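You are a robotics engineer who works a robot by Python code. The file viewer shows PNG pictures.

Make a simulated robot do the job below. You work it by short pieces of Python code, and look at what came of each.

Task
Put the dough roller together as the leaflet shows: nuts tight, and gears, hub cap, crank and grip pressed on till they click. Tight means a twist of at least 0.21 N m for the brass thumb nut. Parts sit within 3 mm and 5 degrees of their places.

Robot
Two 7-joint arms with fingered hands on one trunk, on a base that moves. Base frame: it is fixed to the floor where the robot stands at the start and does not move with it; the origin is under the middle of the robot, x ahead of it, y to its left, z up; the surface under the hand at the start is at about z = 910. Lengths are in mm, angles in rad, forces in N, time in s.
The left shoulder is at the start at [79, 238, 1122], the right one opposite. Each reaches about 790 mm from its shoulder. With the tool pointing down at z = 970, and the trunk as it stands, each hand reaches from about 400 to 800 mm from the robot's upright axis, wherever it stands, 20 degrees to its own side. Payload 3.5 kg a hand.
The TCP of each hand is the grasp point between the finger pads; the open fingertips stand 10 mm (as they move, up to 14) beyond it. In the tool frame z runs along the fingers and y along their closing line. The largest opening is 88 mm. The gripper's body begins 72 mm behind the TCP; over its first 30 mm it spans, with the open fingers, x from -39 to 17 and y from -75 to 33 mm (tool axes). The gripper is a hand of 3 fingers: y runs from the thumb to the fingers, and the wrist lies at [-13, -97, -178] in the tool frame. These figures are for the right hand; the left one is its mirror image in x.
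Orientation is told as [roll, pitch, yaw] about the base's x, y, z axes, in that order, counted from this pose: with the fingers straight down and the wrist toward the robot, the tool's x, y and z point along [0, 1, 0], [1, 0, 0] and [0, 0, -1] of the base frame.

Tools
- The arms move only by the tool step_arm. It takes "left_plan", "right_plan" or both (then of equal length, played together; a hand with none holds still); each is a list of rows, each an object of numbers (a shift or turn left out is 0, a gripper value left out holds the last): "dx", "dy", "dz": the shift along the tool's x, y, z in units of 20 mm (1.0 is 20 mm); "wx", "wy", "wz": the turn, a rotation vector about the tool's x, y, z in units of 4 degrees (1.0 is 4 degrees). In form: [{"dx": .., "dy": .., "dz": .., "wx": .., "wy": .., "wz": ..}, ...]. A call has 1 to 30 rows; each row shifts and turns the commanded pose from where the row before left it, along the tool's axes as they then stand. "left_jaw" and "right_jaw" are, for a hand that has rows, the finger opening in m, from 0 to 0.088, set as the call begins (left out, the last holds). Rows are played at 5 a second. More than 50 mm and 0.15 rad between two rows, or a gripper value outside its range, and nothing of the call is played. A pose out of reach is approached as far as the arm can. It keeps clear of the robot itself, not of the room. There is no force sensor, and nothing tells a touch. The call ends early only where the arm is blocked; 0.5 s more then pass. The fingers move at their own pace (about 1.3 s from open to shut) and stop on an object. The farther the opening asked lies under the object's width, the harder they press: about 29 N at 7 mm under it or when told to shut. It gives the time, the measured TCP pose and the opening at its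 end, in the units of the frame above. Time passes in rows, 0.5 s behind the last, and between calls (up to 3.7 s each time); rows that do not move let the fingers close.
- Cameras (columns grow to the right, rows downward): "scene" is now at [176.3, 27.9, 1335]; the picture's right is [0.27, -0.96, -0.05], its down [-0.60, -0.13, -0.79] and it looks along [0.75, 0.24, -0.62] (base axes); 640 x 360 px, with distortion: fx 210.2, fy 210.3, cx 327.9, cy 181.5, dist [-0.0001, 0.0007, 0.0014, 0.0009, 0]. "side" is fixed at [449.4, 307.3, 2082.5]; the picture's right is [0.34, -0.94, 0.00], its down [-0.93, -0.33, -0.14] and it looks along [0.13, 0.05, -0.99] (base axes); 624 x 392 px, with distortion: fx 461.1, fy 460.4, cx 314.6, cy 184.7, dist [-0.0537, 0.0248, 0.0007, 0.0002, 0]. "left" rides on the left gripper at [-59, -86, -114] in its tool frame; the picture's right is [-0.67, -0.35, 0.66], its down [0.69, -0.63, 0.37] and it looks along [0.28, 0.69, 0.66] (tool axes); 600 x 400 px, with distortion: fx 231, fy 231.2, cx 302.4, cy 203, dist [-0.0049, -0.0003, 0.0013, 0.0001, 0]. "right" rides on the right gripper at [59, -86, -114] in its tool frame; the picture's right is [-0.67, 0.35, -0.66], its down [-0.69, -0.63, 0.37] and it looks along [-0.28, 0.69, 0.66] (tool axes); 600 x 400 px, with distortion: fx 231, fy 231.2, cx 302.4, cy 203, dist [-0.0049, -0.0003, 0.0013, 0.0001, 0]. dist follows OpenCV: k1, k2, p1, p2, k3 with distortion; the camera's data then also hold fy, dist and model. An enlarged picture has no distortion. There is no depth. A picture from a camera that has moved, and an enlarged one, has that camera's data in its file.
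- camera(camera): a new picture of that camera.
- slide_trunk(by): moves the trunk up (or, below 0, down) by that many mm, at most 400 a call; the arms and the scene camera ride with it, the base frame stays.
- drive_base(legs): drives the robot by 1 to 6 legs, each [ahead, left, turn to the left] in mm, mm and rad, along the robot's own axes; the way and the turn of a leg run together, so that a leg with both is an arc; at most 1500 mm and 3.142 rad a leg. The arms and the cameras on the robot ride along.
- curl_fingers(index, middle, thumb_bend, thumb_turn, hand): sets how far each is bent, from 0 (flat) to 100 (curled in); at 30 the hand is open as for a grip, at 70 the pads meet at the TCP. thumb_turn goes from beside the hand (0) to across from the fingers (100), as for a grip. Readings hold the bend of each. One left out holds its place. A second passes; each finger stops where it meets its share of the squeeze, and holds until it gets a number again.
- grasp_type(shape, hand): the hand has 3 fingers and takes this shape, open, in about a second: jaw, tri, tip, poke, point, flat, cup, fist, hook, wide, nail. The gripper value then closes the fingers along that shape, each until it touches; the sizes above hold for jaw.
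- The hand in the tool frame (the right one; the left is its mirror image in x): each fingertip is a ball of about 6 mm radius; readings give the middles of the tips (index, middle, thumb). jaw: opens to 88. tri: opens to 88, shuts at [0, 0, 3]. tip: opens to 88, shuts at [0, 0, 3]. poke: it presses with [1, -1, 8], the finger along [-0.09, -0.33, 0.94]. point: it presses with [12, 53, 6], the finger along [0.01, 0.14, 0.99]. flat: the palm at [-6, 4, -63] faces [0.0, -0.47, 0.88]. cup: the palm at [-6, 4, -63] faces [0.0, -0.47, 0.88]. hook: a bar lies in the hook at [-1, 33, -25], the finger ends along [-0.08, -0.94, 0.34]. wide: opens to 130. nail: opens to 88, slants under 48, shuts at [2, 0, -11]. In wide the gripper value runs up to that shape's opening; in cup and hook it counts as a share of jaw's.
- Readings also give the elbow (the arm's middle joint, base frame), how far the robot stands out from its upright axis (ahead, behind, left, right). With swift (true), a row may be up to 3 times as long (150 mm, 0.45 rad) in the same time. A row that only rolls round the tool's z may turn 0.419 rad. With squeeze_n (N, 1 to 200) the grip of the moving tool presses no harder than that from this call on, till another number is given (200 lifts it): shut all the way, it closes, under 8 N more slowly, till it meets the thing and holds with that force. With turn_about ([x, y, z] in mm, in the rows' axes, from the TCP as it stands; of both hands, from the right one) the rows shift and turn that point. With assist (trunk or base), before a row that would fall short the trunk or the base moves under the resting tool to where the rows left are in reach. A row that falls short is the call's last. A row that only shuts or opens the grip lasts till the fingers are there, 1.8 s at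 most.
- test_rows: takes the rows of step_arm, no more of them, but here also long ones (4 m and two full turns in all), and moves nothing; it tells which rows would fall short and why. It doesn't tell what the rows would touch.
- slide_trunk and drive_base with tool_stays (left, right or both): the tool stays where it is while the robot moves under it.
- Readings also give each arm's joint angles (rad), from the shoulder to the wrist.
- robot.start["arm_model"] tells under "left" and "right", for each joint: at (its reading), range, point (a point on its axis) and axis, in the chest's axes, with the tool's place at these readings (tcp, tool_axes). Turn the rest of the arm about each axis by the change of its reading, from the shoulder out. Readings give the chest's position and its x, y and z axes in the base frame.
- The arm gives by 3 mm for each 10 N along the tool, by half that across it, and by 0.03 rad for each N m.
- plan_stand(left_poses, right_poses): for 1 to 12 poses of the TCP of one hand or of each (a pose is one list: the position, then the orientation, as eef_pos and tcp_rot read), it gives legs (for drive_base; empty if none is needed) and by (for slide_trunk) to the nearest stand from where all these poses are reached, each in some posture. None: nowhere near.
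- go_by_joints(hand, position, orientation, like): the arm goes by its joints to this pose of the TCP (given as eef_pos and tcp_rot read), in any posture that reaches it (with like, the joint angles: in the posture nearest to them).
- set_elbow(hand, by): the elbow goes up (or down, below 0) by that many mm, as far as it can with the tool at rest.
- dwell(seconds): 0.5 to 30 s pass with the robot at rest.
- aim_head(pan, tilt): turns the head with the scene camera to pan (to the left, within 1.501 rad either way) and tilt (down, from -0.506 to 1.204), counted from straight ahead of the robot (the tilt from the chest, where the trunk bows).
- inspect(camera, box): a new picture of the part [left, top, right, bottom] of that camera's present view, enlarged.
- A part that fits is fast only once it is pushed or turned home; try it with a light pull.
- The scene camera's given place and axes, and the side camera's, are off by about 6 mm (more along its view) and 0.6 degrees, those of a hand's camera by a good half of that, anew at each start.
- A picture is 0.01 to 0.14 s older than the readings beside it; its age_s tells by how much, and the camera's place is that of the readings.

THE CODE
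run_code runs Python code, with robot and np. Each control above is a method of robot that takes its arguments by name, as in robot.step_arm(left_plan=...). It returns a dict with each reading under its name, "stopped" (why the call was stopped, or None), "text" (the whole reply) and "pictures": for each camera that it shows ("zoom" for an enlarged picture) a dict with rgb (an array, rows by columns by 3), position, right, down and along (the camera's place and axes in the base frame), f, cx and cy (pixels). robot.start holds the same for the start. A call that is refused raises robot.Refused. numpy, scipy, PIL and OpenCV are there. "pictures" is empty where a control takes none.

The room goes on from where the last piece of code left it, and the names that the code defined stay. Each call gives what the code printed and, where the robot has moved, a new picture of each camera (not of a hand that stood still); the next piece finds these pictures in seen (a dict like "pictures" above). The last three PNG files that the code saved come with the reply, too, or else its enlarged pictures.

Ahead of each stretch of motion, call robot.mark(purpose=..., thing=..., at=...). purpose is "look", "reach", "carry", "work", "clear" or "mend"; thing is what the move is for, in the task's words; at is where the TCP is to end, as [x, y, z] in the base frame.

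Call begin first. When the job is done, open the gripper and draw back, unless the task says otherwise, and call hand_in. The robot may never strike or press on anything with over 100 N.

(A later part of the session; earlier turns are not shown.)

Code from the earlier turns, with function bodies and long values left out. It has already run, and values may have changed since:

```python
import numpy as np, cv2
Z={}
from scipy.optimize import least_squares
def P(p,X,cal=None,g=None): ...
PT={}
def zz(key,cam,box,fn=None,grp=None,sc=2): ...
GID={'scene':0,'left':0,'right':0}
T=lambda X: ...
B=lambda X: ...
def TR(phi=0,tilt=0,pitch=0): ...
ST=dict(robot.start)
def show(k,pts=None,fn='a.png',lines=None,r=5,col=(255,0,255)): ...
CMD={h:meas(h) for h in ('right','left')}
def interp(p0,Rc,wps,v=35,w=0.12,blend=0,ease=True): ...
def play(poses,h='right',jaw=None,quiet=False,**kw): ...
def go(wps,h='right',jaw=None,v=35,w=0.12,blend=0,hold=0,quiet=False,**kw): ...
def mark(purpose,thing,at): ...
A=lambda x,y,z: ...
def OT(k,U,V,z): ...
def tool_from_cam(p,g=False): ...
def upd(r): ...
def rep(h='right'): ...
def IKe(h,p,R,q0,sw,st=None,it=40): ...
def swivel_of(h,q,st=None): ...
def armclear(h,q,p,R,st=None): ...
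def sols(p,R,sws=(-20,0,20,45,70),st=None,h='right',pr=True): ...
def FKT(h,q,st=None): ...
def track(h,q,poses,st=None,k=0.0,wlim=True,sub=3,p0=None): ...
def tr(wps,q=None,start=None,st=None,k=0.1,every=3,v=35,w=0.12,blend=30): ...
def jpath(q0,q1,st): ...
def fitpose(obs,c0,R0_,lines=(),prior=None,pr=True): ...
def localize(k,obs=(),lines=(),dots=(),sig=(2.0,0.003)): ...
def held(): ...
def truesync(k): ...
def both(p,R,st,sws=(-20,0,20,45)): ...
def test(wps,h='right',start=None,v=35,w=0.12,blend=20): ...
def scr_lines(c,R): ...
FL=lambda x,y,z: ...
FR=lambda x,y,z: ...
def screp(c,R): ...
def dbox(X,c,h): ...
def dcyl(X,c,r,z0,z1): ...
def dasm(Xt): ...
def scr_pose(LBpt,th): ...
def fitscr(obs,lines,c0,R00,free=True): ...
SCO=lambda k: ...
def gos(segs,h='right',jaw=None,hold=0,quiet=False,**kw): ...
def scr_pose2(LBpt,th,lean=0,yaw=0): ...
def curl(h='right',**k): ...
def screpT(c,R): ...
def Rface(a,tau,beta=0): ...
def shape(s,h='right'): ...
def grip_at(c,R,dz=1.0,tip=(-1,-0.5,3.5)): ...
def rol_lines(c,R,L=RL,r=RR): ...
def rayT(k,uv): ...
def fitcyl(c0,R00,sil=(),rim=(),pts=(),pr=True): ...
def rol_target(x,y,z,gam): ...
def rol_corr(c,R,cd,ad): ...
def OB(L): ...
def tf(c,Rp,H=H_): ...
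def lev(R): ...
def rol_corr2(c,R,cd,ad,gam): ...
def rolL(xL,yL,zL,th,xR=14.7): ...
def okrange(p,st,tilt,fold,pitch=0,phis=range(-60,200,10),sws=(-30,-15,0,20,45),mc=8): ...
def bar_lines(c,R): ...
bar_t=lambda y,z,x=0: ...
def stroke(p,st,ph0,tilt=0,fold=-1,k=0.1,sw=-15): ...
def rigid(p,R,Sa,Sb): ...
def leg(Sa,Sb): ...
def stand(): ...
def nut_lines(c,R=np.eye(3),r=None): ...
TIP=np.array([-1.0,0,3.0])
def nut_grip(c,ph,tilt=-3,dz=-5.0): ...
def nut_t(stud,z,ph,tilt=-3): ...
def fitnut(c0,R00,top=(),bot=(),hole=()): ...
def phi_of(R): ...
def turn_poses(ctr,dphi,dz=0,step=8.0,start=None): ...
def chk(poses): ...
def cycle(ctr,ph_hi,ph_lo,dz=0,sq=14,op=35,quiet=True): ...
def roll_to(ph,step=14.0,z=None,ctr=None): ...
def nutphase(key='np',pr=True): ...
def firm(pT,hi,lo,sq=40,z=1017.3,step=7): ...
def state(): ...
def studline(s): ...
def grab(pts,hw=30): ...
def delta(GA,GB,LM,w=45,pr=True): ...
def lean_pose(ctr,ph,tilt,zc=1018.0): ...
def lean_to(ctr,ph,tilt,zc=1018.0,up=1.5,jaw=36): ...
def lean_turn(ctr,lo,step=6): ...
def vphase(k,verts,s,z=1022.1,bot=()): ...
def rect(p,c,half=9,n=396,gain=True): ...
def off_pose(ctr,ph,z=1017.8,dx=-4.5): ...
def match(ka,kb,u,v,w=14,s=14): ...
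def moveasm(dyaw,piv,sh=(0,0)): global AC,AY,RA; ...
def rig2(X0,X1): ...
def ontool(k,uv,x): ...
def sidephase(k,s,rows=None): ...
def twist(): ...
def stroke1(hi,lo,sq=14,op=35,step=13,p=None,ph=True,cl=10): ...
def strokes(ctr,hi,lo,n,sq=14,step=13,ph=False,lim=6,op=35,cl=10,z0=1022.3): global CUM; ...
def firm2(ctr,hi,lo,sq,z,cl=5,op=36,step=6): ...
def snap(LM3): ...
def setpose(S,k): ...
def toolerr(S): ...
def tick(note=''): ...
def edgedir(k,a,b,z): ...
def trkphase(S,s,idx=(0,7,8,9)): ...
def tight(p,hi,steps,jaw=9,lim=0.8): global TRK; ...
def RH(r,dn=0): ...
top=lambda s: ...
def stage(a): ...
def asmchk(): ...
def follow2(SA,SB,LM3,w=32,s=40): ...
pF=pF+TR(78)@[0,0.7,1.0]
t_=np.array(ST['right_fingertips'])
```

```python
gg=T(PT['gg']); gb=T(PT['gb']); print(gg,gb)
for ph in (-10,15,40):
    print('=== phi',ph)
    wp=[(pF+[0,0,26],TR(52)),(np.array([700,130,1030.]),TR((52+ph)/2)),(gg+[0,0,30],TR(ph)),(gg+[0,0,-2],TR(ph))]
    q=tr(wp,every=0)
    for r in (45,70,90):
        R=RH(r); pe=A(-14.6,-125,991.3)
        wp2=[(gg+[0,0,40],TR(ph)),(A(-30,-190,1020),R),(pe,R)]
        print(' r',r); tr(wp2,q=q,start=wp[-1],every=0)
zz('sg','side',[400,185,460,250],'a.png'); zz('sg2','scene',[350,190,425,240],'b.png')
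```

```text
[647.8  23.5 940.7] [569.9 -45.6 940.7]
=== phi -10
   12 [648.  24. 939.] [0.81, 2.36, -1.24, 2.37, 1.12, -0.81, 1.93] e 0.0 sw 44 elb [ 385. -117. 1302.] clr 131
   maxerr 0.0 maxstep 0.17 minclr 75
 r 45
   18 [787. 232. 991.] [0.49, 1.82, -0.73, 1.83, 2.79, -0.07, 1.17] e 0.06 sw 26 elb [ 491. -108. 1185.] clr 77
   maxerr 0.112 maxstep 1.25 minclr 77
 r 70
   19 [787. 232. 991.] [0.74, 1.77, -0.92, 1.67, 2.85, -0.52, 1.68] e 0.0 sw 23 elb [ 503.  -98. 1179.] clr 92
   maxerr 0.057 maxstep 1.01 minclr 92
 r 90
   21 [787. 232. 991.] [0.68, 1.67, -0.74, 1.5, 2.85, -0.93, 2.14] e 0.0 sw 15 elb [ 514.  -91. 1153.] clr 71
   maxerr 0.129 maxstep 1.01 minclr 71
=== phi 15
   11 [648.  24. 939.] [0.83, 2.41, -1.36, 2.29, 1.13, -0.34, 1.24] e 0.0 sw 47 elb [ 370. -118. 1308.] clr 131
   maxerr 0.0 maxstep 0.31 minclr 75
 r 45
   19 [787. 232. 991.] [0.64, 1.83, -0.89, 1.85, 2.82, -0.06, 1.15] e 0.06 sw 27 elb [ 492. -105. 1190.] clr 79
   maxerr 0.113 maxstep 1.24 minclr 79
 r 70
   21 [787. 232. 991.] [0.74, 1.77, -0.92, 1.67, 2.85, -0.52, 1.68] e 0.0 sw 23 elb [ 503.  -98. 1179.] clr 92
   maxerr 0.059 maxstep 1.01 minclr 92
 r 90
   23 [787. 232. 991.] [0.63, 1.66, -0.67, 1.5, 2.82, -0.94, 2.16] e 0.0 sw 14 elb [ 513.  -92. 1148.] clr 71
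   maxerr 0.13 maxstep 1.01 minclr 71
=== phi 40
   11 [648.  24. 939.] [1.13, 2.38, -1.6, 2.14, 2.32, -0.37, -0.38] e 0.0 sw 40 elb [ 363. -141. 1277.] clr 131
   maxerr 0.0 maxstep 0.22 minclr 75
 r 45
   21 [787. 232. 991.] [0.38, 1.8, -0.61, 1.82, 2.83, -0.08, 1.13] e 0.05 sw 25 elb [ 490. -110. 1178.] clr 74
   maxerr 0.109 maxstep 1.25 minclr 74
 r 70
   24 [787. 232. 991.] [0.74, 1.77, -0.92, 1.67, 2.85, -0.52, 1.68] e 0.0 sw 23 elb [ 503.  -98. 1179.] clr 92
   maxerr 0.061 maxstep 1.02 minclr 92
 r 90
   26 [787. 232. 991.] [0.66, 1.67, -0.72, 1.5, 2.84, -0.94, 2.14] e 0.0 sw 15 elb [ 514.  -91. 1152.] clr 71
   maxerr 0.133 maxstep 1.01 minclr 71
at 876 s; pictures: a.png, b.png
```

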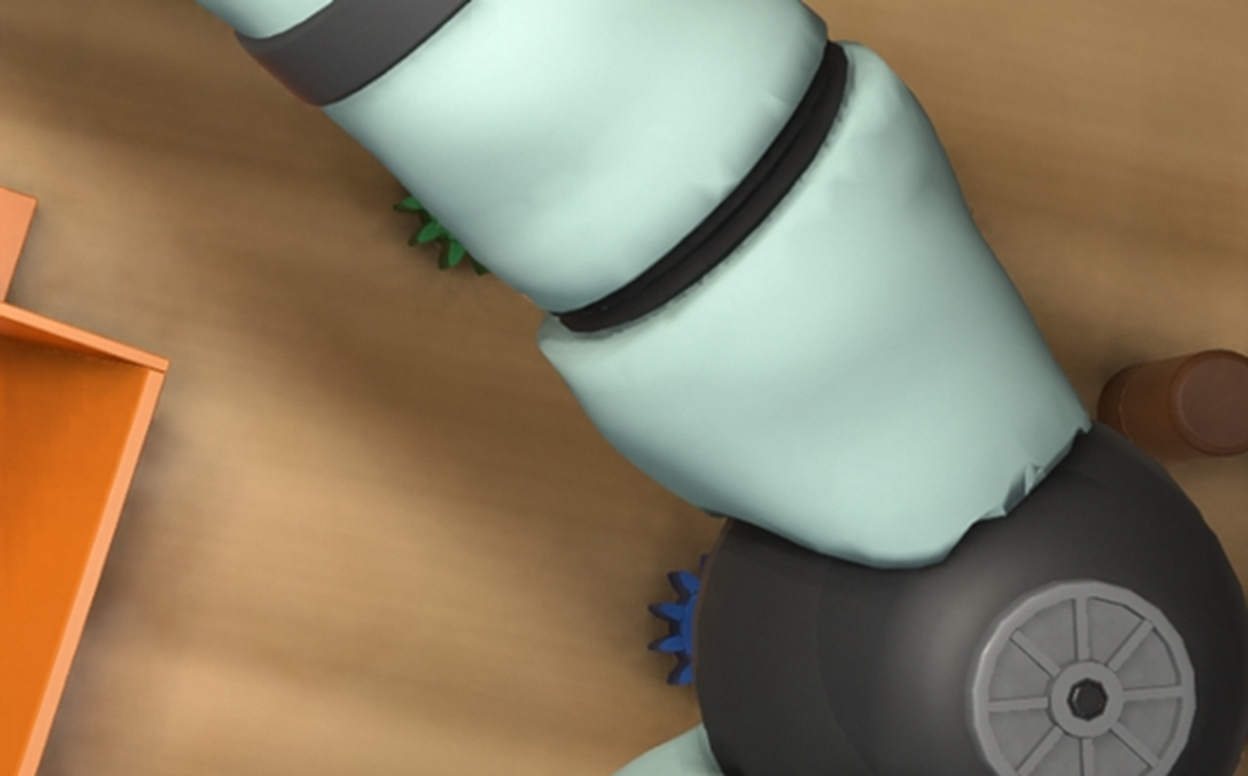

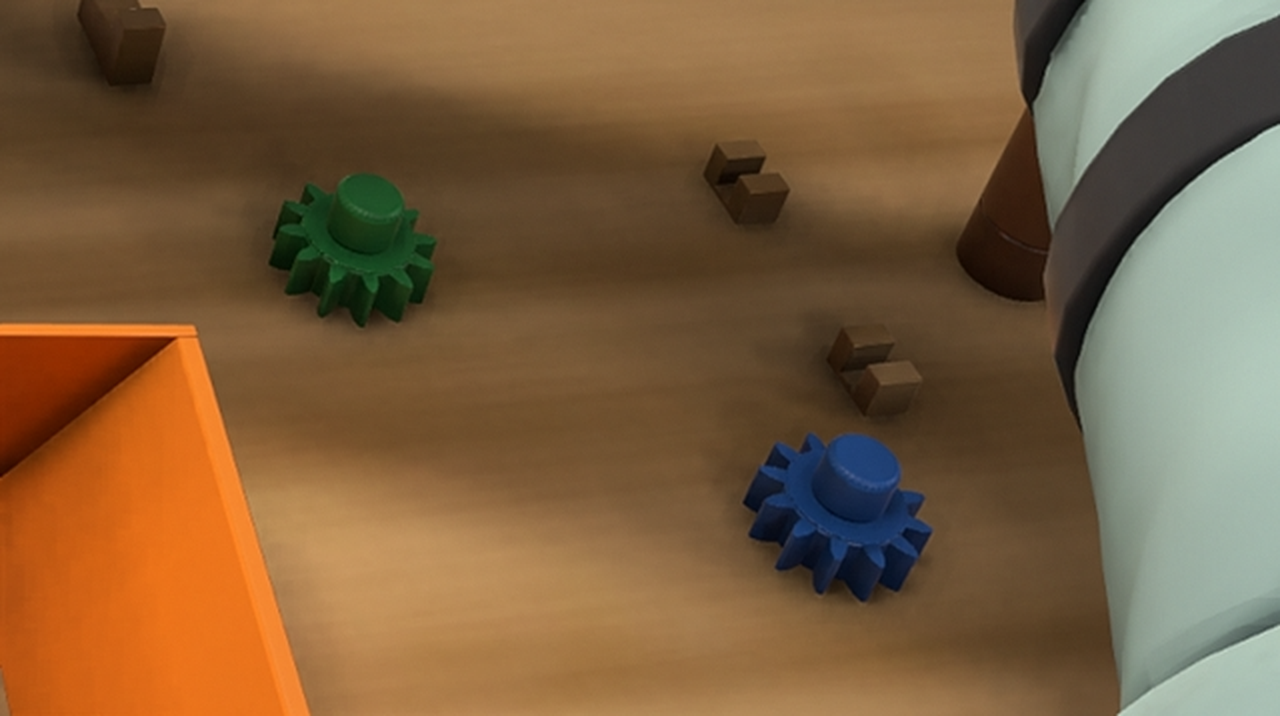

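```python
print(swivel_of('right',np.array(ST['right_joint angles']),None))
def sol2(p,R,sws=(-35,-20,-5,10,30),sg=-1,st=None):
    o=sols(p,R,sws=sws,pr=False,st=st)
    for s_,sw,q,m in o:
        if s_==sg: print('    ',sw,q.round(2).tolist(),'m',round(m,2),'clr',round(armclear('right',q,p,R,st)))
for ph in (0,30,60):
    print('pick gg',ph); sol2(gg+[0,0,-2],TR(ph))
for r in (30,60,90):
    for sg in (-1,1): print('press',r,sg); sol2(A(-14.6,-98,991.3),RH(r),sg=sg)
```

```text
-7.088697384471446
pick gg 0
     -35 [-0.28, 0.93, 0.79, 2.31, 1.51, -2.01, 1.34] m 0.21 clr -27
     -20 [-0.49, 1.1, 0.8, 2.3, 1.46, -1.74, 1.36] m 0.22 clr 34
     -5 [-0.74, 1.26, 0.86, 2.29, 1.4, -1.48, 1.4] m 0.23 clr 100
     10 [-1.08, 1.41, 1.02, 2.27, 1.33, -1.22, 1.46] m 0.07 clr 131
     30 [-1.77, 1.52, 1.45, 2.26, 1.17, -0.88, 1.6] m -0.61 clr 131
pick gg 30
     -35 [-0.33, 0.93, 0.88, 2.17, 1.74, -1.76, 0.62] m 0.35 clr -5
     -20 [-0.55, 1.08, 0.88, 2.16, 1.71, -1.46, 0.58] m 0.36 clr 48
     -5 [-0.8, 1.22, 0.93, 2.15, 1.68, -1.17, 0.54] m 0.35 clr 106
     10 [-1.12, 1.35, 1.04, 2.13, 1.66, -0.88, 0.51] m 0.04 clr 131
     30 [-1.7, 1.47, 1.36, 2.12, 1.65, -0.5, 0.45] m -0.55 clr 131
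pick gg 60
     -35 [-0.29, 0.99, 0.87, 1.96, 2.11, -1.83, 0.07] m 0.55 clr -10
     -20 [-0.5, 1.13, 0.86, 1.95, 2.12, -1.53, -0.07] m 0.56 clr 44
     -5 [-0.74, 1.27, 0.89, 1.94, 2.17, -1.25, -0.21] m 0.41 clr 103
     10 [-1.05, 1.4, 0.99, 1.93, 2.27, -0.99, -0.39] m 0.1 clr 131
     30 [-1.65, 1.53, 1.31, 1.91, 2.56, -0.69, -0.75] m -0.49 clr 131
press 30 -1
     -35 [0.19, 0.96, 0.21, 1.81, 1.36, -0.73, 2.02] m 0.7 clr -46
     -20 [0.15, 1.16, 0.06, 1.81, 1.32, -0.51, 2.11] m 0.71 clr 2
     -5 [0.16, 1.36, -0.12, 1.81, 1.18, -0.28, 2.31] m 0.69 clr 43
     10 [0.27, 1.56, -0.38, 1.81, 0.28, -0.11, -3.0] m 0.0 clr 43
     30 [1.1, 1.75, -1.44, 1.85, -1.08, -0.32, -1.34] m 0.67 clr 43
press 30 1
     -35 [0.19, 0.96, 0.21, 1.81, -2.16, 0.74, -1.51] m 0.7 clr -46
     -20 [0.15, 1.16, 0.06, 1.81, -2.07, 0.51, -1.29] m 0.71 clr 2
     -5 [0.16, 1.36, -0.11, 1.81, -2.1, 0.28, -0.98] m 0.71 clr 43
     10 [0.27, 1.56, -0.38, 1.81, -2.91, 0.11, 0.08] m -0.05 clr 43
     30 [1.09, 1.75, -1.44, 1.85, 1.9, 0.32, 1.64] m 0.67 clr 43
press 60 -1
     -35 [0.3, 1.04, 0.2, 1.7, 1.74, -1.15, 2.42] m 0.58 clr -21
     -20 [0.27, 1.23, 0.05, 1.7, 1.83, -0.91, 2.36] m 0.64 clr 26
     -5 [0.28, 1.43, -0.14, 1.7, 1.96, -0.67, 2.26] m 0.74 clr 77
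     10 [0.42, 1.61, -0.45, 1.71, 2.2, -0.45, 2.04] m 0.66 clr 83
     30 [1.49, 1.76, -1.77, 1.74, -3.12, -0.25, 1.13] m -0.26 clr 83
press 60 1
     -35 [0.3, 1.04, 0.2, 1.7, -2.02, 1.15, -1.35] m 0.81 clr -21
     -20 [0.27, 1.23, 0.05, 1.7, -1.79, 0.91, -1.26] m 0.81 clr 26
     -5 [0.28, 1.43, -0.14, 1.7, -1.53, 0.67, -1.23] m 0.81 clr 77
     10 [0.42, 1.61, -0.45, 1.71, -1.17, 0.45, -1.33] m 0.8 clr 83
     30 [1.49, 1.76, -1.77, 1.74, -0.1, 0.25, -2.14] m 0.77 clr 83
press 90 -1
     -35 [0.46, 1.1, 0.13, 1.48, 2.16, -1.51, 2.76] m 0.24 clr 4
     -20 [0.45, 1.27, -0.06, 1.48, 2.29, -1.29, 2.63] m 0.37 clr 45
     -5 [0.51, 1.44, -0.31, 1.49, 2.47, -1.09, 2.47] m 0.4 clr 67
     10 [0.72, 1.59, -0.7, 1.5, 2.71, -0.93, 2.26] m 0.15 clr 67
     30 [1.57, 1.68, -1.82, 1.52, -3.12, -0.79, 1.86] m -0.26 clr 67
press 90 1
     -35 [0.46, 1.1, 0.13, 1.48, -1.86, 1.51, -1.26] m 1.0 clr 4
     -20 [0.45, 1.27, -0.06, 1.48, -1.57, 1.29, -1.23] m 1.03 clr 45
     -5 [0.51, 1.44, -0.31, 1.49, -1.26, 1.09, -1.26] m 1.03 clr 67
     10 [0.72, 1.59, -0.71, 1.5, -0.92, 0.93, -1.37] m 0.97 clr 67
     30 [1.57, 1.68, -1.82, 1.52, -0.39, 0.79, -1.7] m 0.75 clr 67
at 876 s; pictures: none, as the robot has not moved
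```

```python
q0=tr([(pF+[0,0,28],TR(52))],every=0)
for ph,sw in ((20,-12),(35,-12)):
    ph_=(gg+[0,0,35],TR(ph)); q1,e=IKe('right',*ph_,[-0.6,1.2,0.9,2.15,1.7,-1.3,0.55],sw); print('PH',ph,q1.round(2),e); jpath(q0,q1,None)
    q2=tr([(gg+[0,0,-2],TR(ph))],q=q1,start=ph_,every=0)
    for r in (60,80):
        R=RH(r); pe=A(-14.6,-125,991.3)
        wp2=[(gg+[0,0,40],TR(ph)),(A(-30,-190,1020),R),(pe,R)]
        print(' r',r); tr(wp2,q=q2,start=(gg+[0,0,-2],TR(ph)),every=4)
```

```text
   0 [ 765.  287. 1047.] [1.12, 1.45, -0.63, 1.64, 1.92, -1.41, 0.58] e 0.0 sw -9 elb [ 559.  -26. 1150.] clr 73
   maxerr 0.0 maxstep 0 minclr 73
PH 20 [-0.7  1.2  1.   2.2  1.7 -1.4  0.9] 0.0006014781711399311
  0.00 [ 765.  287. 1047.] tilt 0 clr 73 elb [ 559.  -26. 1150.]
  0.12 [ 748.  278. 1017.] tilt 4 clr 85 elb [ 551.  -41. 1119.]
  0.25 [733. 261. 992.] tilt 7 clr 92 elb [ 536.  -61. 1092.]
  0.38 [719. 234. 973.] tilt 9 clr 70 elb [ 515.  -84. 1070.]
  0.50 [706. 200. 960.] tilt 10 clr 55 elb [ 487. -109. 1055.]
  0.62 [694. 159. 953.] tilt 10 clr 49 elb [ 454. -135. 1049.]
  0.75 [680. 115. 953.] tilt 9 clr 53 elb [ 418. -160. 1053.]
  0.88 [665.  68. 960.] tilt 5 clr 67 elb [ 380. -181. 1067.]
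  1.00 [648.  24. 976.] tilt 0 clr 100 elb [ 342. -197. 1091.]
   1 [648.  24. 939.] [-0.62, 1.13, 0.88, 2.21, 1.58, -1.42, 0.83] e 0.0 sw -15 elb [ 338. -192. 1058.] clr 66
   maxerr 0.0 maxstep 0.07 minclr 66
 r 60
   0 [648.  24. 956.] [-0.61, 1.14, 0.93, 2.21, 1.64, -1.48, 0.85] e 0.0 sw -16 elb [ 341. -192. 1061.] clr 71
   4 [669.  51. 988.] [-0.51, 1.26, 0.92, 2.04, 1.88, -1.55, 1.15] e 0.0 sw -17 elb [ 380. -183. 1078.] clr 78
   8 [695.  84. 997.] [-0.38, 1.32, 0.79, 1.88, 2.03, -1.49, 1.43] e 0.0 sw -17 elb [ 407. -171. 1078.] clr 78
   12 [ 722.  117. 1006.] [-0.26, 1.32, 0.65, 1.78, 2.12, -1.36, 1.71] e 0.0 sw -18 elb [ 424. -160. 1068.] clr 68
   16 [ 748.  150. 1015.] [-0.16, 1.29, 0.53, 1.75, 2.13, -1.18, 2.02] e 0.0 sw -19 elb [ 434. -149. 1051.] clr 51
   20 [782. 218. 998.] [0.1, 1.27, 0.2, 1.72, 1.96, -0.92, 2.26] e 0.0 sw -18 elb [ 469. -119. 1037.] clr 37
   21 [787. 232. 991.] [0.16, 1.27, 0.13, 1.7, 1.92, -0.9, 2.28] e 0.0 sw -18 elb [ 478. -109. 1033.] clr 33
   maxerr 0.0 maxstep 0.15 minclr 33
 r 80
   0 [648.  24. 956.] [-0.61, 1.14, 0.93, 2.21, 1.64, -1.48, 0.85] e 0.0 sw -16 elb [ 341. -192. 1061.] clr 71
   4 [667.  48. 987.] [-0.53, 1.31, 0.92, 2.04, 1.9, -1.59, 1.19] e 0.0 sw -15 elb [ 385. -183. 1090.] clr 90
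   8 [691.  78. 995.] [-0.42, 1.42, 0.78, 1.84, 2.11, -1.57, 1.49] e 0.0 sw -12 elb [ 417. -169. 1106.] clr 106
   12 [ 714.  108. 1003.] [-0.3, 1.48, 0.61, 1.69, 2.29, -1.49, 1.75] e 0.0 sw -9 elb [ 439. -156. 1111.] clr 111
   16 [ 738.  137. 1011.] [-0.17, 1.48, 0.45, 1.62, 2.41, -1.37, 2.03] e 0.0 sw -8 elb [ 452. -147. 1103.] clr 103
   20 [ 762.  169. 1018.] [-0.06, 1.44, 0.33, 1.62, 2.44, -1.18, 2.33] e 0.0 sw -9 elb [ 460. -139. 1087.] clr 87
   23 [787. 232. 991.] [0.29, 1.39, -0.04, 1.57, 2.3, -1.06, 2.4] e 0.0 sw -10 elb [ 498. -102. 1069.] clr 69
   maxerr 0.0 maxstep 0.17 minclr 69
PH 35 [-0.7  1.2  1.   2.1  1.9 -1.4  0.5] 0.00012502355709099675
  0.00 [ 765.  287. 1047.] tilt 0 clr 73 elb [ 559.  -26. 1150.]
  0.12 [ 748.  279. 1017.] tilt 4 clr 89 elb [ 551.  -41. 1119.]
  0.25 [733. 261. 993.] tilt 7 clr 92 elb [ 536.  -61. 1092.]
  0.38 [719. 234. 974.] tilt 9 clr 70 elb [ 514.  -84. 1070.]
  0.50 [707. 200. 961.] tilt 11 clr 55 elb [ 486. -110. 1055.]
  0.62 [694. 160. 954.] tilt 11 clr 50 elb [ 454. -136. 1050.]
  0.75 [681. 115. 953.] tilt 9 clr 53 elb [ 417. -160. 1053.]
  0.88 [665.  68. 961.] tilt 5 clr 68 elb [ 379. -181. 1068.]
  1.00 [648.  24. 976.] tilt 0 clr 101 elb [ 342. -198. 1092.]
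   1 [648.  24. 939.] [-0.62, 1.13, 0.89, 2.12, 1.77, -1.35, 0.44] e 0.0 sw -15 elb [ 338. -192. 1058.] clr 67
   maxerr 0.0 maxstep 0.06 minclr 67
 r 60
   0 [648.  24. 956.] [-0.62, 1.14, 0.94, 2.12, 1.82, -1.41, 0.47] e 0.0 sw -17 elb [ 341. -192. 1062.] clr 72
   4 [668.  49. 988.] [-0.51, 1.26, 0.92, 1.97, 2.01, -1.49, 0.81] e 0.0 sw -17 elb [ 380. -183. 1078.] clr 78
   8 [693.  81. 996.] [-0.39, 1.32, 0.78, 1.82, 2.13, -1.45, 1.14] e 0.0 sw -17 elb [ 406. -171. 1079.] clr 79
   12 [ 718.  112. 1004.] [-0.27, 1.33, 0.65, 1.74, 2.2, -1.35, 1.48] e 0.0 sw -17 elb [ 423. -161. 1070.] clr 70
   16 [ 742.  143. 1013.] [-0.19, 1.31, 0.54, 1.73, 2.19, -1.18, 1.84] e 0.0 sw -17 elb [ 432. -153. 1058.] clr 58
   20 [ 770.  188. 1011.] [-0.06, 1.32, 0.34, 1.75, 2.06, -0.92, 2.21] e 0.0 sw -15 elb [ 451. -138. 1052.] clr 52
   22 [787. 232. 991.] [0.15, 1.31, 0.09, 1.7, 1.95, -0.84, 2.25] e 0.0 sw -14 elb [ 480. -113. 1045.] clr 45
   maxerr 0.0 maxstep 0.17 minclr 45
 r 80
   0 [648.  24. 956.] [-0.62, 1.14, 0.94, 2.12, 1.82, -1.41, 0.47] e 0.0 sw -17 elb [ 341. -192. 1062.] clr 71
   4 [666.  47. 987.] [-0.54, 1.3, 0.92, 1.97, 2.02, -1.52, 0.85] e 0.0 sw -15 elb [ 384. -183. 1089.] clr 89
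   8 [689.  75. 995.] [-0.42, 1.41, 0.77, 1.79, 2.19, -1.52, 1.2] e 0.0 sw -12 elb [ 416. -169. 1104.] clr 104
   12 [ 711.  103. 1002.] [-0.3, 1.47, 0.61, 1.66, 2.34, -1.47, 1.52] e 0.0 sw -9 elb [ 438. -157. 1109.] clr 109
   16 [ 733.  132. 1010.] [-0.18, 1.48, 0.46, 1.6, 2.44, -1.38, 1.85] e 0.0 sw -8 elb [ 451. -148. 1104.] clr 104
   20 [ 756.  160. 1017.] [-0.1, 1.46, 0.35, 1.6, 2.47, -1.22, 2.21] e 0.0 sw -8 elb [ 458. -142. 1094.] clr 94
   24 [787. 232. 991.] [0.29, 1.41, -0.06, 1.57, 2.31, -1.04, 2.39] e 0.0 sw -9 elb [ 498. -103. 1074.] clr 74
   maxerr 0.0 maxstep 0.18 minclr 71
at 876 s; pictures: none, as the robot has not moved
```

```python
qn=np.array(ST['right_joint angles'])
for dsw in (0,-6,-12):
    qs,_=IKe('right',*CMD['right'],qn,-7+dsw); print('--- elbow z',FKT('right',qs,None)[2][3].round(0))
    for nm,wp in dict(a=[(pF+[0,0,26],TR(53)),(np.array([745,225,1035.]),TR(55)),(np.array([700,140,990.]),TR(50)),(gg+[0,0,35],TR(35))],
                      b=[(pF+[0,0,26],TR(53)),(np.array([750,225,1035.]),TR(60)),(np.array([735,120,985.]),TR(65)),(gg+[0,0,35],TR(45))]).items():
        for k in (0,0.1,0.3):
            ps=interp(*CMD['right'],wp,v=35,w=0.12,blend=20); Q,E=track('right',qs,ps,k=k)
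            print(nm,k,Q[-1].round(2).tolist(),'sw',round(swivel_of('right',Q[-1],None)),'maxq2',Q[:,1].max().round(2),'clr',round(min(armclear('right',q_,*p_) for q_,p_ in zip(Q,ps))))
```

```text
--- elbow z [ 557.  -30. 1141.]
a 0 [0.86, 2.48, -1.34, 2.17, 2.55, -0.34, -0.43] sw 46 maxq2 2.48 clr 77
a 0.1 [0.98, 2.47, -1.41, 2.17, 2.38, -0.4, -0.27] sw 42 maxq2 2.47 clr 77
a 0.3 [1.15, 2.46, -1.51, 2.17, 2.22, -0.48, -0.1] sw 36 maxq2 2.46 clr 77
b 0 [0.9, 2.45, -1.37, 2.1, 2.82, -0.47, -0.79] sw 45 maxq2 2.45 clr 77
b 0.1 [1.02, 2.44, -1.44, 2.1, 2.67, -0.51, -0.65] sw 40 maxq2 2.44 clr 77
b 0.3 [1.18, 2.43, -1.53, 2.1, 2.51, -0.57, -0.49] sw 35 maxq2 2.43 clr 77
--- elbow z [ 560.  -26. 1121.]
a 0 [0.81, 2.49, -1.32, 2.17, 2.63, -0.32, -0.51] sw 48 maxq2 2.49 clr 77
a 0.1 [0.95, 2.47, -1.39, 2.17, 2.42, -0.38, -0.3] sw 43 maxq2 2.47 clr 77
a 0.3 [1.14, 2.46, -1.5, 2.17, 2.22, -0.48, -0.11] sw 36 maxq2 2.46 clr 77
b 0 [-0.72, 1.23, 1.02, 2.05, 2.01, -1.35, 0.22] sw -12 maxq2 1.83 clr 77
b 0.1 [-0.59, 1.17, 0.99, 2.05, 2.01, -1.48, 0.27] sw -18 maxq2 1.77 clr 67
b 0.3 [-0.47, 1.11, 0.97, 2.06, 2.01, -1.63, 0.33] sw -26 maxq2 1.7 clr 39
--- elbow z [ 561.  -20. 1101.]
a 0 [-0.57, 1.14, 0.99, 2.12, 1.88, -1.52, 0.51] sw -20 maxq2 1.67 clr 63
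a 0.1 [-0.51, 1.11, 0.98, 2.12, 1.88, -1.58, 0.53] sw -24 maxq2 1.68 clr 45
a 0.3 [-0.45, 1.08, 0.97, 2.13, 1.89, -1.66, 0.55] sw -27 maxq2 1.69 clr 31
b 0 [-0.61, 1.18, 0.99, 2.05, 2.01, -1.47, 0.27] sw -18 maxq2 1.57 clr 71
b 0.1 [-0.53, 1.14, 0.98, 2.06, 2.01, -1.55, 0.3] sw -22 maxq2 1.58 clr 54
b 0.3 [-0.45, 1.1, 0.97, 2.06, 2.01, -1.65, 0.33] sw -27 maxq2 1.58 clr 36
at 876 s; pictures: none, as the robot has not moved
```

```python
mark('clear','brass thumb nut',pF+[0,0,28])
go([(pF+[0,0,27],TR(54))],v=14,quiet=True)
mark('reach','green gear',gg+[0,0,-2])
r=upd(robot.set_elbow(hand='right',by=-42)); GID['right']+=1; rep(); print(swivel_of('right',np.array(ST['right_joint angles']),None))
wp=[(np.array([750,225,1038.]),TR(58)),(np.array([725,120,992.]),TR(55)),(gg+[0,0,33],TR(35))]
test(wp); tr(wp,every=3)
```

```text
t=877.8 right cmd [ 764.6  287.3 1046. ] err [-0.6 -1.9 -0.7] [0.05, 0.11, 0.29] eeferr [-2.6 -1.7 -0.6] w 36.7 elb [ 565.  -15. 1103.] q [0.97, 1.33, -0.31, 1.64, 1.92, -1.65, 0.61] 
-22.449265236546402
10 rows: every row is in reach | hand clr 96
    k 0.0 e0.00 st0.26 c43 [-0.5, 1.1, 1.0, 2.1, 1.9, -1.6, 0.5]
    k 0.1 e0.00 st0.27 c37 [-0.5, 1.1, 1.0, 2.1, 1.9, -1.6, 0.5]
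    k 0.3 e0.00 st0.27 c28 [-0.5, 1.1, 1.0, 2.1, 1.9, -1.7, 0.5]
   0 [ 761.  271. 1044.] [0.91, 1.36, -0.28, 1.66, 1.94, -1.62, 0.56] e 0.0 sw -21 elb [ 560.  -28. 1105.] clr 96
   3 [ 738.  176. 1017.] [0.28, 1.56, 0.17, 1.76, 2.07, -1.4, 0.3] e 0.0 sw -10 elb [ 499. -108. 1120.] clr 118
   6 [700.  89. 986.] [-0.27, 1.35, 0.72, 1.93, 1.99, -1.5, 0.35] e 0.0 sw -18 elb [ 430. -158. 1073.] clr 73
   9 [648.  24. 974.] [-0.5, 1.1, 1.0, 2.13, 1.9, -1.62, 0.54] e 0.0 sw -25 elb [ 353. -182. 1035.] clr 35
   maxerr 0.0 maxstep 0.27 minclr 35
at 878 s; pictures: scene, right, side
```

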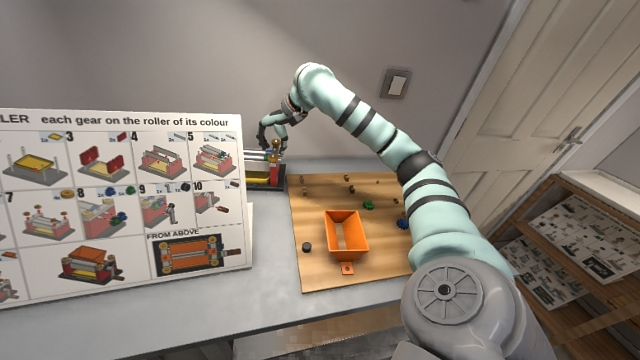

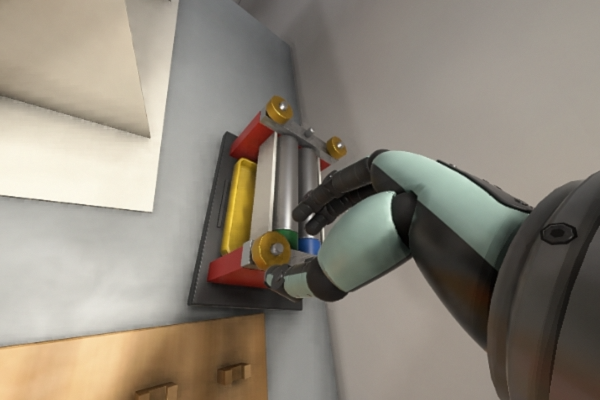

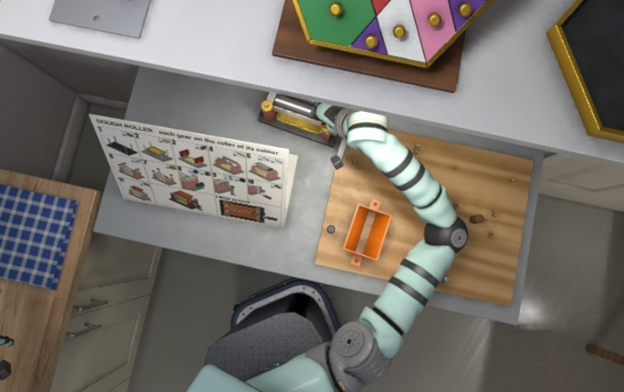

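```python
go(wp,v=35,blend=25,jaw=27,hold=2); print(swivel_of('right',np.array(ST['right_joint angles']),None))
zz('g0','right',[225,205,330,275],'a.png'); zz('g0w','right',[0,0,600,400],'b.png'); show('g0w',{k:PT[k] for k in ('gg','gb','hf','hfr','hfl','hnr','hnl','hn','cap','grip')},'b.png')
zz('g0s','side',[400,185,460,250],'c.png')
```

```text
t=880.3 right cmd [647.8  23.5 973.7] err [-0.8 -3.7  1.1] [-0.22, -0.18, 0.19] eeferr [-1.4 -2.7  0.7] w 26.9 elb [ 349. -179. 1032.] q [-0.49, 1.09, 1.02, 2.13, 1.92, -1.66, 0.54] 
-26.46357283744979
at 880 s; pictures: scene, right, side, a.png, b.png, c.png
```

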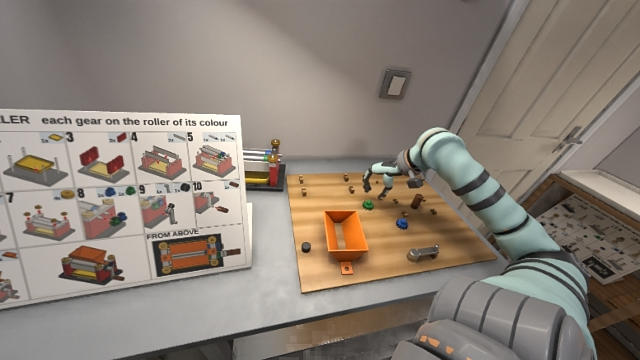

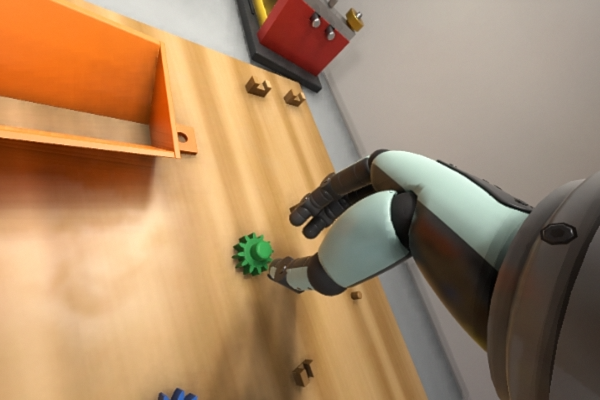

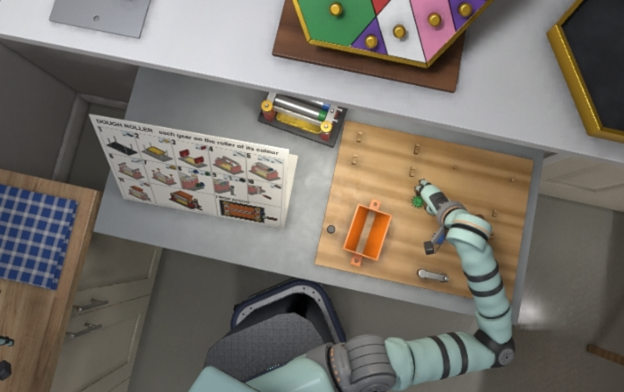

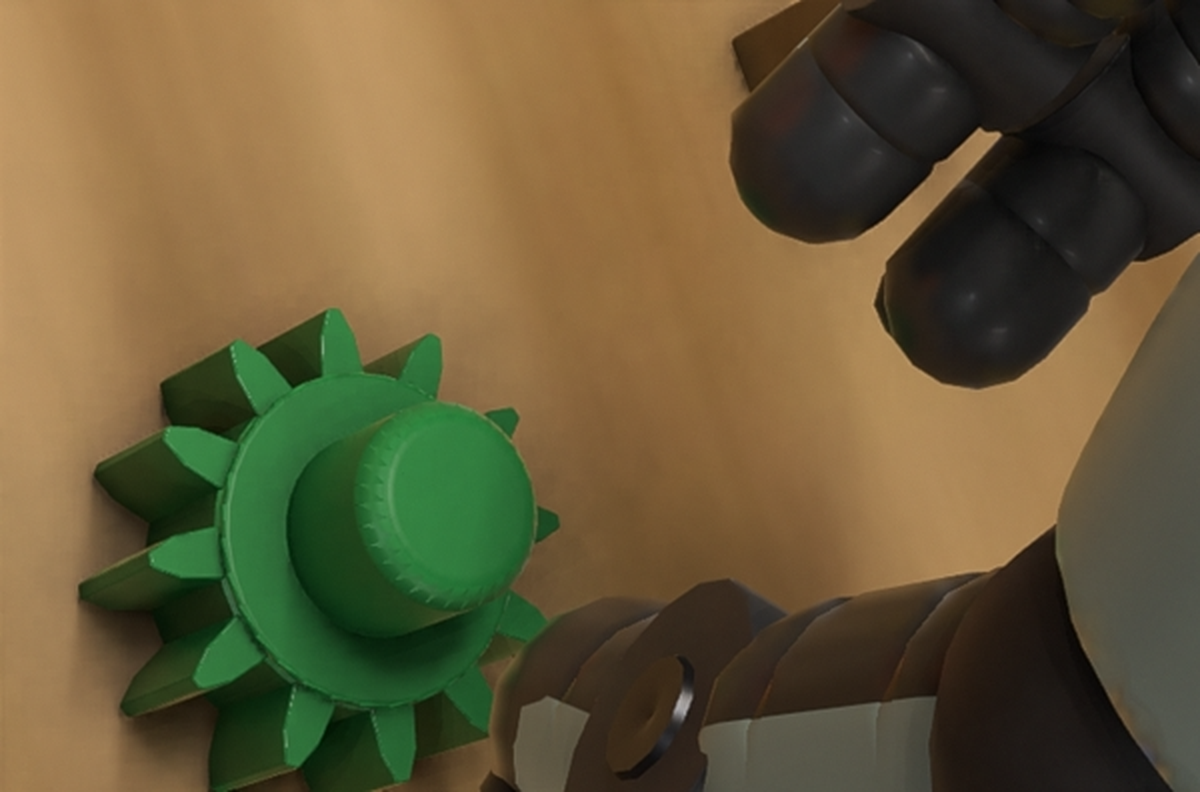

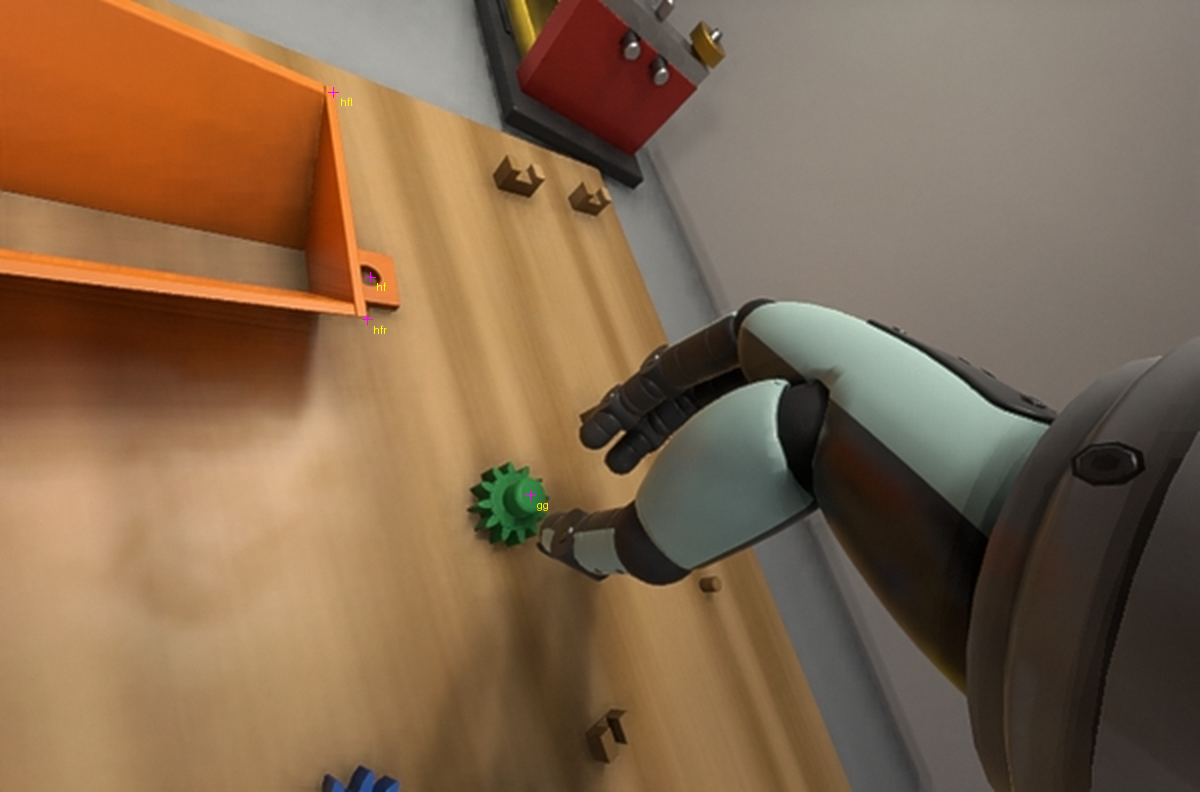

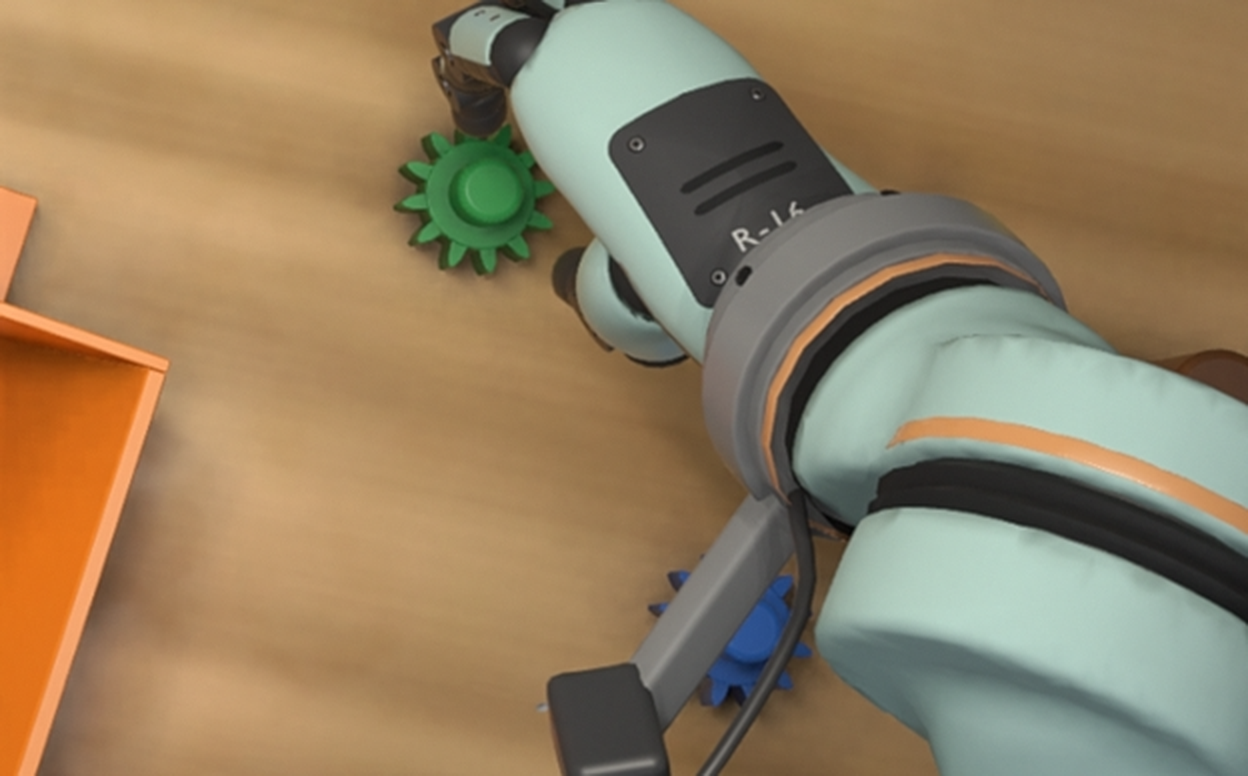

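```python
localize('g0w',obs=[('g0w',(371,276),T(PT['hf'])),('g0',(458,502),gg),('g0w',(660,77),A(14.8,-97.1,991.3)),('g0w',(631,52),A(-14.6,-95.8,991.3))],sig=(2,0.004))
tips=[(331,310),(432,336),(513,409),(557,523),None,(484,732),(402,779),(293,766),(199,680),(153,558),(169,432),(237,342)]
bots={11:(162,383),10:(95,472),9:(80,593),8:(122,710),7:(212,789)}
for i,t in enumerate(tips):
    if t: X=OT('g0',*t,929.7); print(i,X.round(1),np.linalg.norm(X[:2]-gg[:2]).round(1),np.degrees(np.arctan2(*(X-gg)[1::-1])).round(1))
def f(x):
    r=[]
    for i,t in enumerate(tips):
        a=np.radians(x[2]-30*i); d=np.array([np.cos(a),np.sin(a),0])*x[3]+[x[0],x[1],0]
        if t: r+=list(P(Z['g0'],B(d+[0,0,919.7+x[4]]))-t)
        if i in bots: r+=list(P(Z['g0'],B(d+[0,0,919.7]))-bots[i])
    r+=list(P(Z['g0'],B([x[0],x[1],919.7+x[5]]))-(458,502)); return r
X=OT('g0',*tips[0],929.7); s=least_squares(f,[gg[0],gg[1],np.degrees(np.arctan2(*(X-gg)[1::-1])),16.8,10,21]); print(s.x.round(2),s.fun.round(0)); GF=s.x
c=np.r_[s.x[:2],919.7]
def circ(c,R,r,z,n=37): th=np.linspace(0,2*np.pi,n); return [B(c+R@np.array([r*np.cos(t),r*np.sin(t),z])) for t in th]
show('g0',None,'a.png',[circ(c,np.eye(3),r,z) for r,z in ((11.4,s.x[4]+0.3),(6.9,s.x[4]+0.3),(6.9,s.x[5]-1.3),(5.4,s.x[5]))])
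```

```text
loc [-0.2  0.4 -0.7] [0.14, 0.0, -0.43] res [-2.  1. -0. -0.  2.  1.  1.  1.]
0 [650.8  39.6 929.7] 16.3 79.4
1 [658.3  35.8 929.7] 16.2 49.6
2 [663.   29.  929.7] 16.2 19.9
3 [663.4  20.1 929.7] 15.9 -12.2
5 [651.6   8.5 929.7] 15.5 -75.8
6 [644.2   7.8 929.7] 16.1 -102.7
7 [636.8  11.4 929.7] 16.4 -132.0
8 [632.3  18.7 929.7] 16.2 -162.5
9 [631.9  27.  929.7] 16.3 167.7
10 [635.8  34.5 929.7] 16.3 137.6
11 [642.8  39.1 929.7] 16.4 107.8
[647.3  23.6  78.   16.1  10.3  21.6] [ 2.  1.  2.  2.  1.  5. -1. -2. 11. -2. -1. -0. -3. -4.  1. -1. -2.  1. -0. -0. -2.  0. -2. -1. -3.  2. -0. -1. -2.  2.  1.  1. -1. -2.]
at 880 s; pictures: a.png
```

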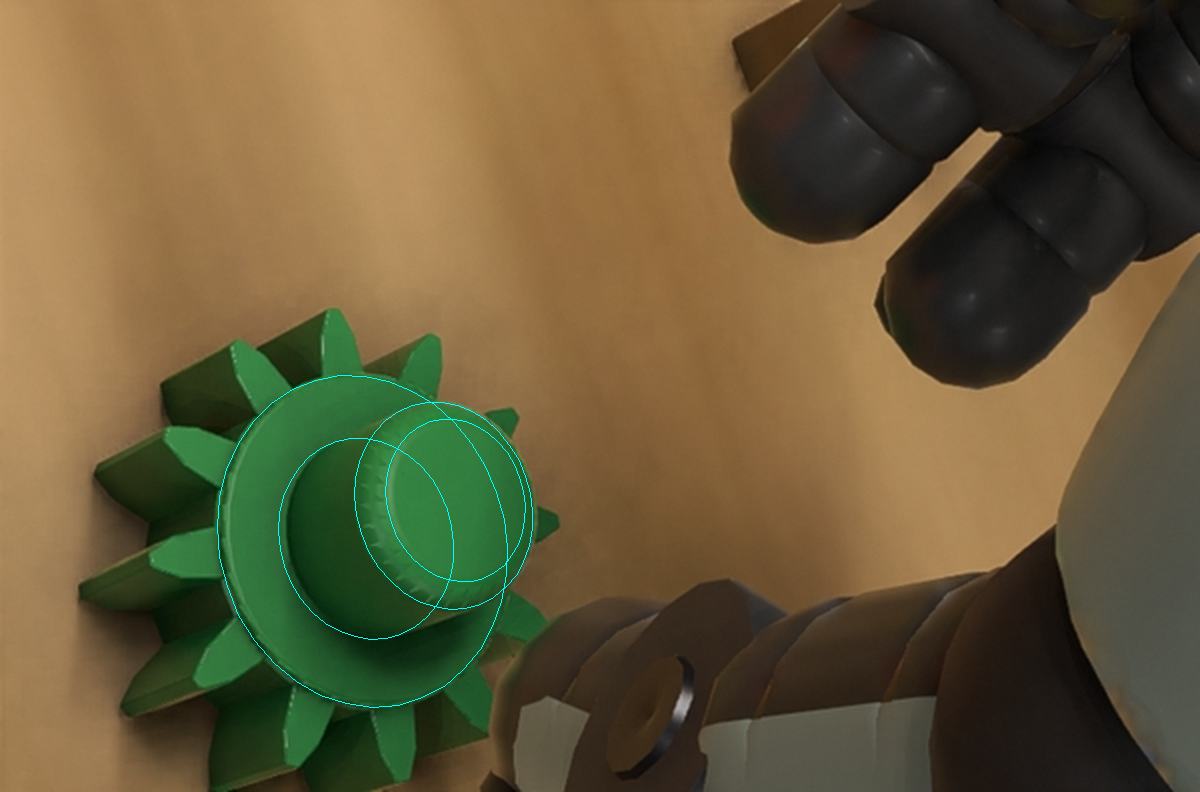

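```python
print(TIP)
cg=np.r_[GF[:2],919.7]; GT,GD,GH,GR=10.3,11.2,21.6,16.1
def gear_lines(c,R,ph=None):
    L=[circ(c,R,r,z) for r,z in ((11.3,GD),(6.85,GD),(5.4,GH))]
    if ph is not None: L+=[[B(c+R@np.array([GR*np.cos(a),GR*np.sin(a),z])) for z in (0,GT)] for a in np.radians(ph+30*np.arange(12))]
    return L
Rg=TR(35,0); pg=cg+[0,0,GD+9.6]-Rg@[-1.5,0.8,0]
go([(pg+[0,0.8,3.0],Rg)],v=12,hold=2)
zz('g1','right',[245,200,335,260],'a.png'); show('g1',None,'a.png',gear_lines(cg,np.eye(3),GF[2])); print(ST['right_fingertips'])
```

```text
[-1.  0.  3.]
t=881.5 right cmd [645.8  25.2 943.5] err [ 0.7 -2.3  0.6] [-0.27, -0.13, 0.13] eeferr [-1.5 -3.5  2.4] w 26.9 elb [ 343. -174. 1007.] q [-0.45, 1.01, 0.94, 2.14, 1.83, -1.64, 0.5] 
[[4.8, 19.8, 3.0], [-9.2, 20.0, 3.0], [0.3, -19.8, 2.6]]
at 882 s; pictures: scene, right, side, a.png
```

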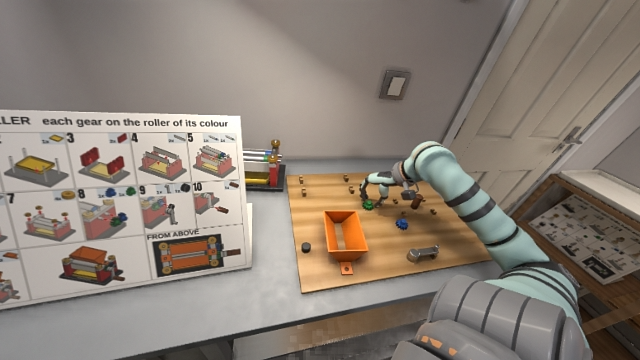

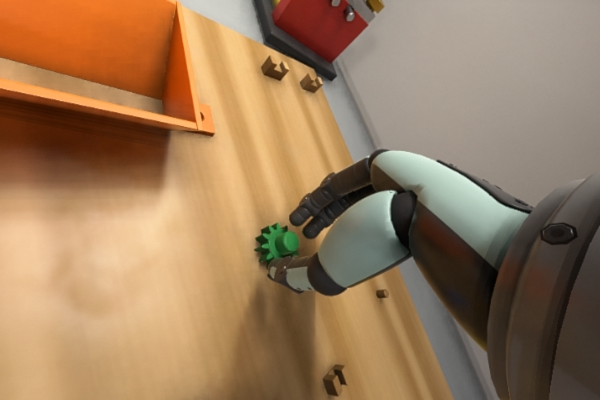

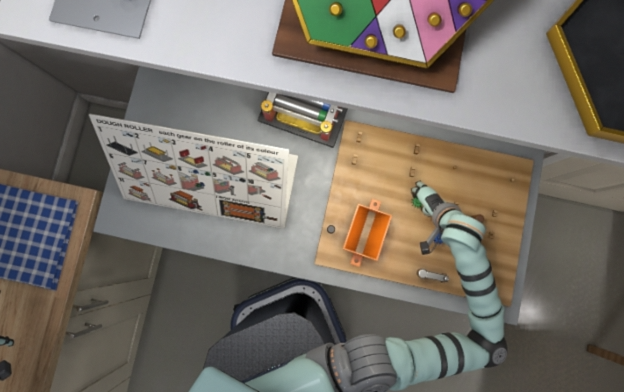

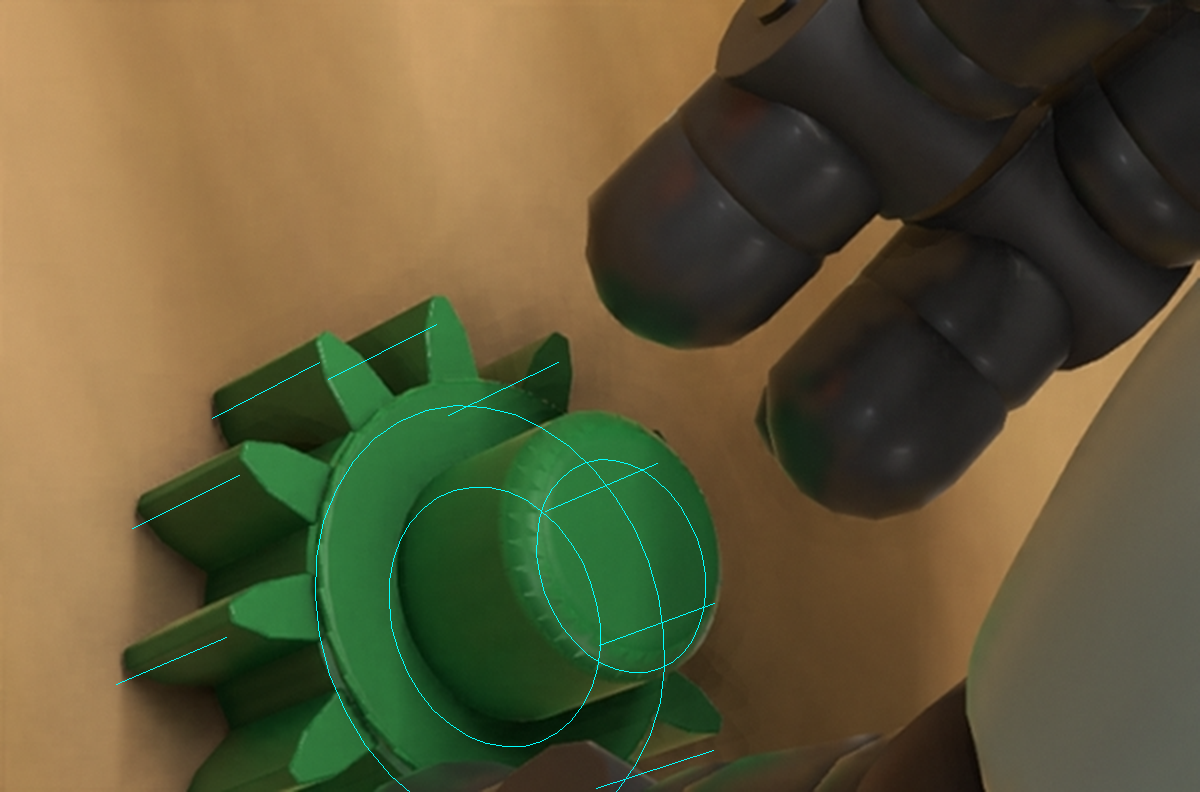

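```python
def tipX(i,z,ph): a=np.radians(ph-30*i); return np.array([GR*np.cos(a),GR*np.sin(a),z])
ob=[('g1',uv,tipX(i,GT,GF[2])) for i,uv in {0:(438,297),11:(323,333),10:(244,446),9:(230,608),8:(292,775),1:(560,334),4:(720,726)}.items()]+[('g1',uv,tipX(i,0,GF[2])) for i,uv in {11:(214,392),10:(137,505),9:(123,660)}.items()]+[('g1',(626,538),[0,0,GH])]
c,Rq=fitpose(ob,cg,np.eye(3),prior=[1,1,1,.3,.3,.3])
p,R=tool_from_cam('g1',True); d=R.T@(c+Rq@[0,0,GD]-p); print(d)
```

```text
fit [647.3  24.8 920.8] [-0.11, -0.12, 0.22] sd [0.13, 0.03, 0.16, 0.12, 0.13, 0.08] res [ 1.  0. -1.  2. -1.  2.  0.  2.  1. -3.  2.  2. -1. -2.  1.  0. -2. -2. -3. -1.  2. -2. -0.  1.  1. -0. -0.  1.]
[ 1.2  1.7 12.1]
at 882 s; pictures: none, as the robot has not moved
```

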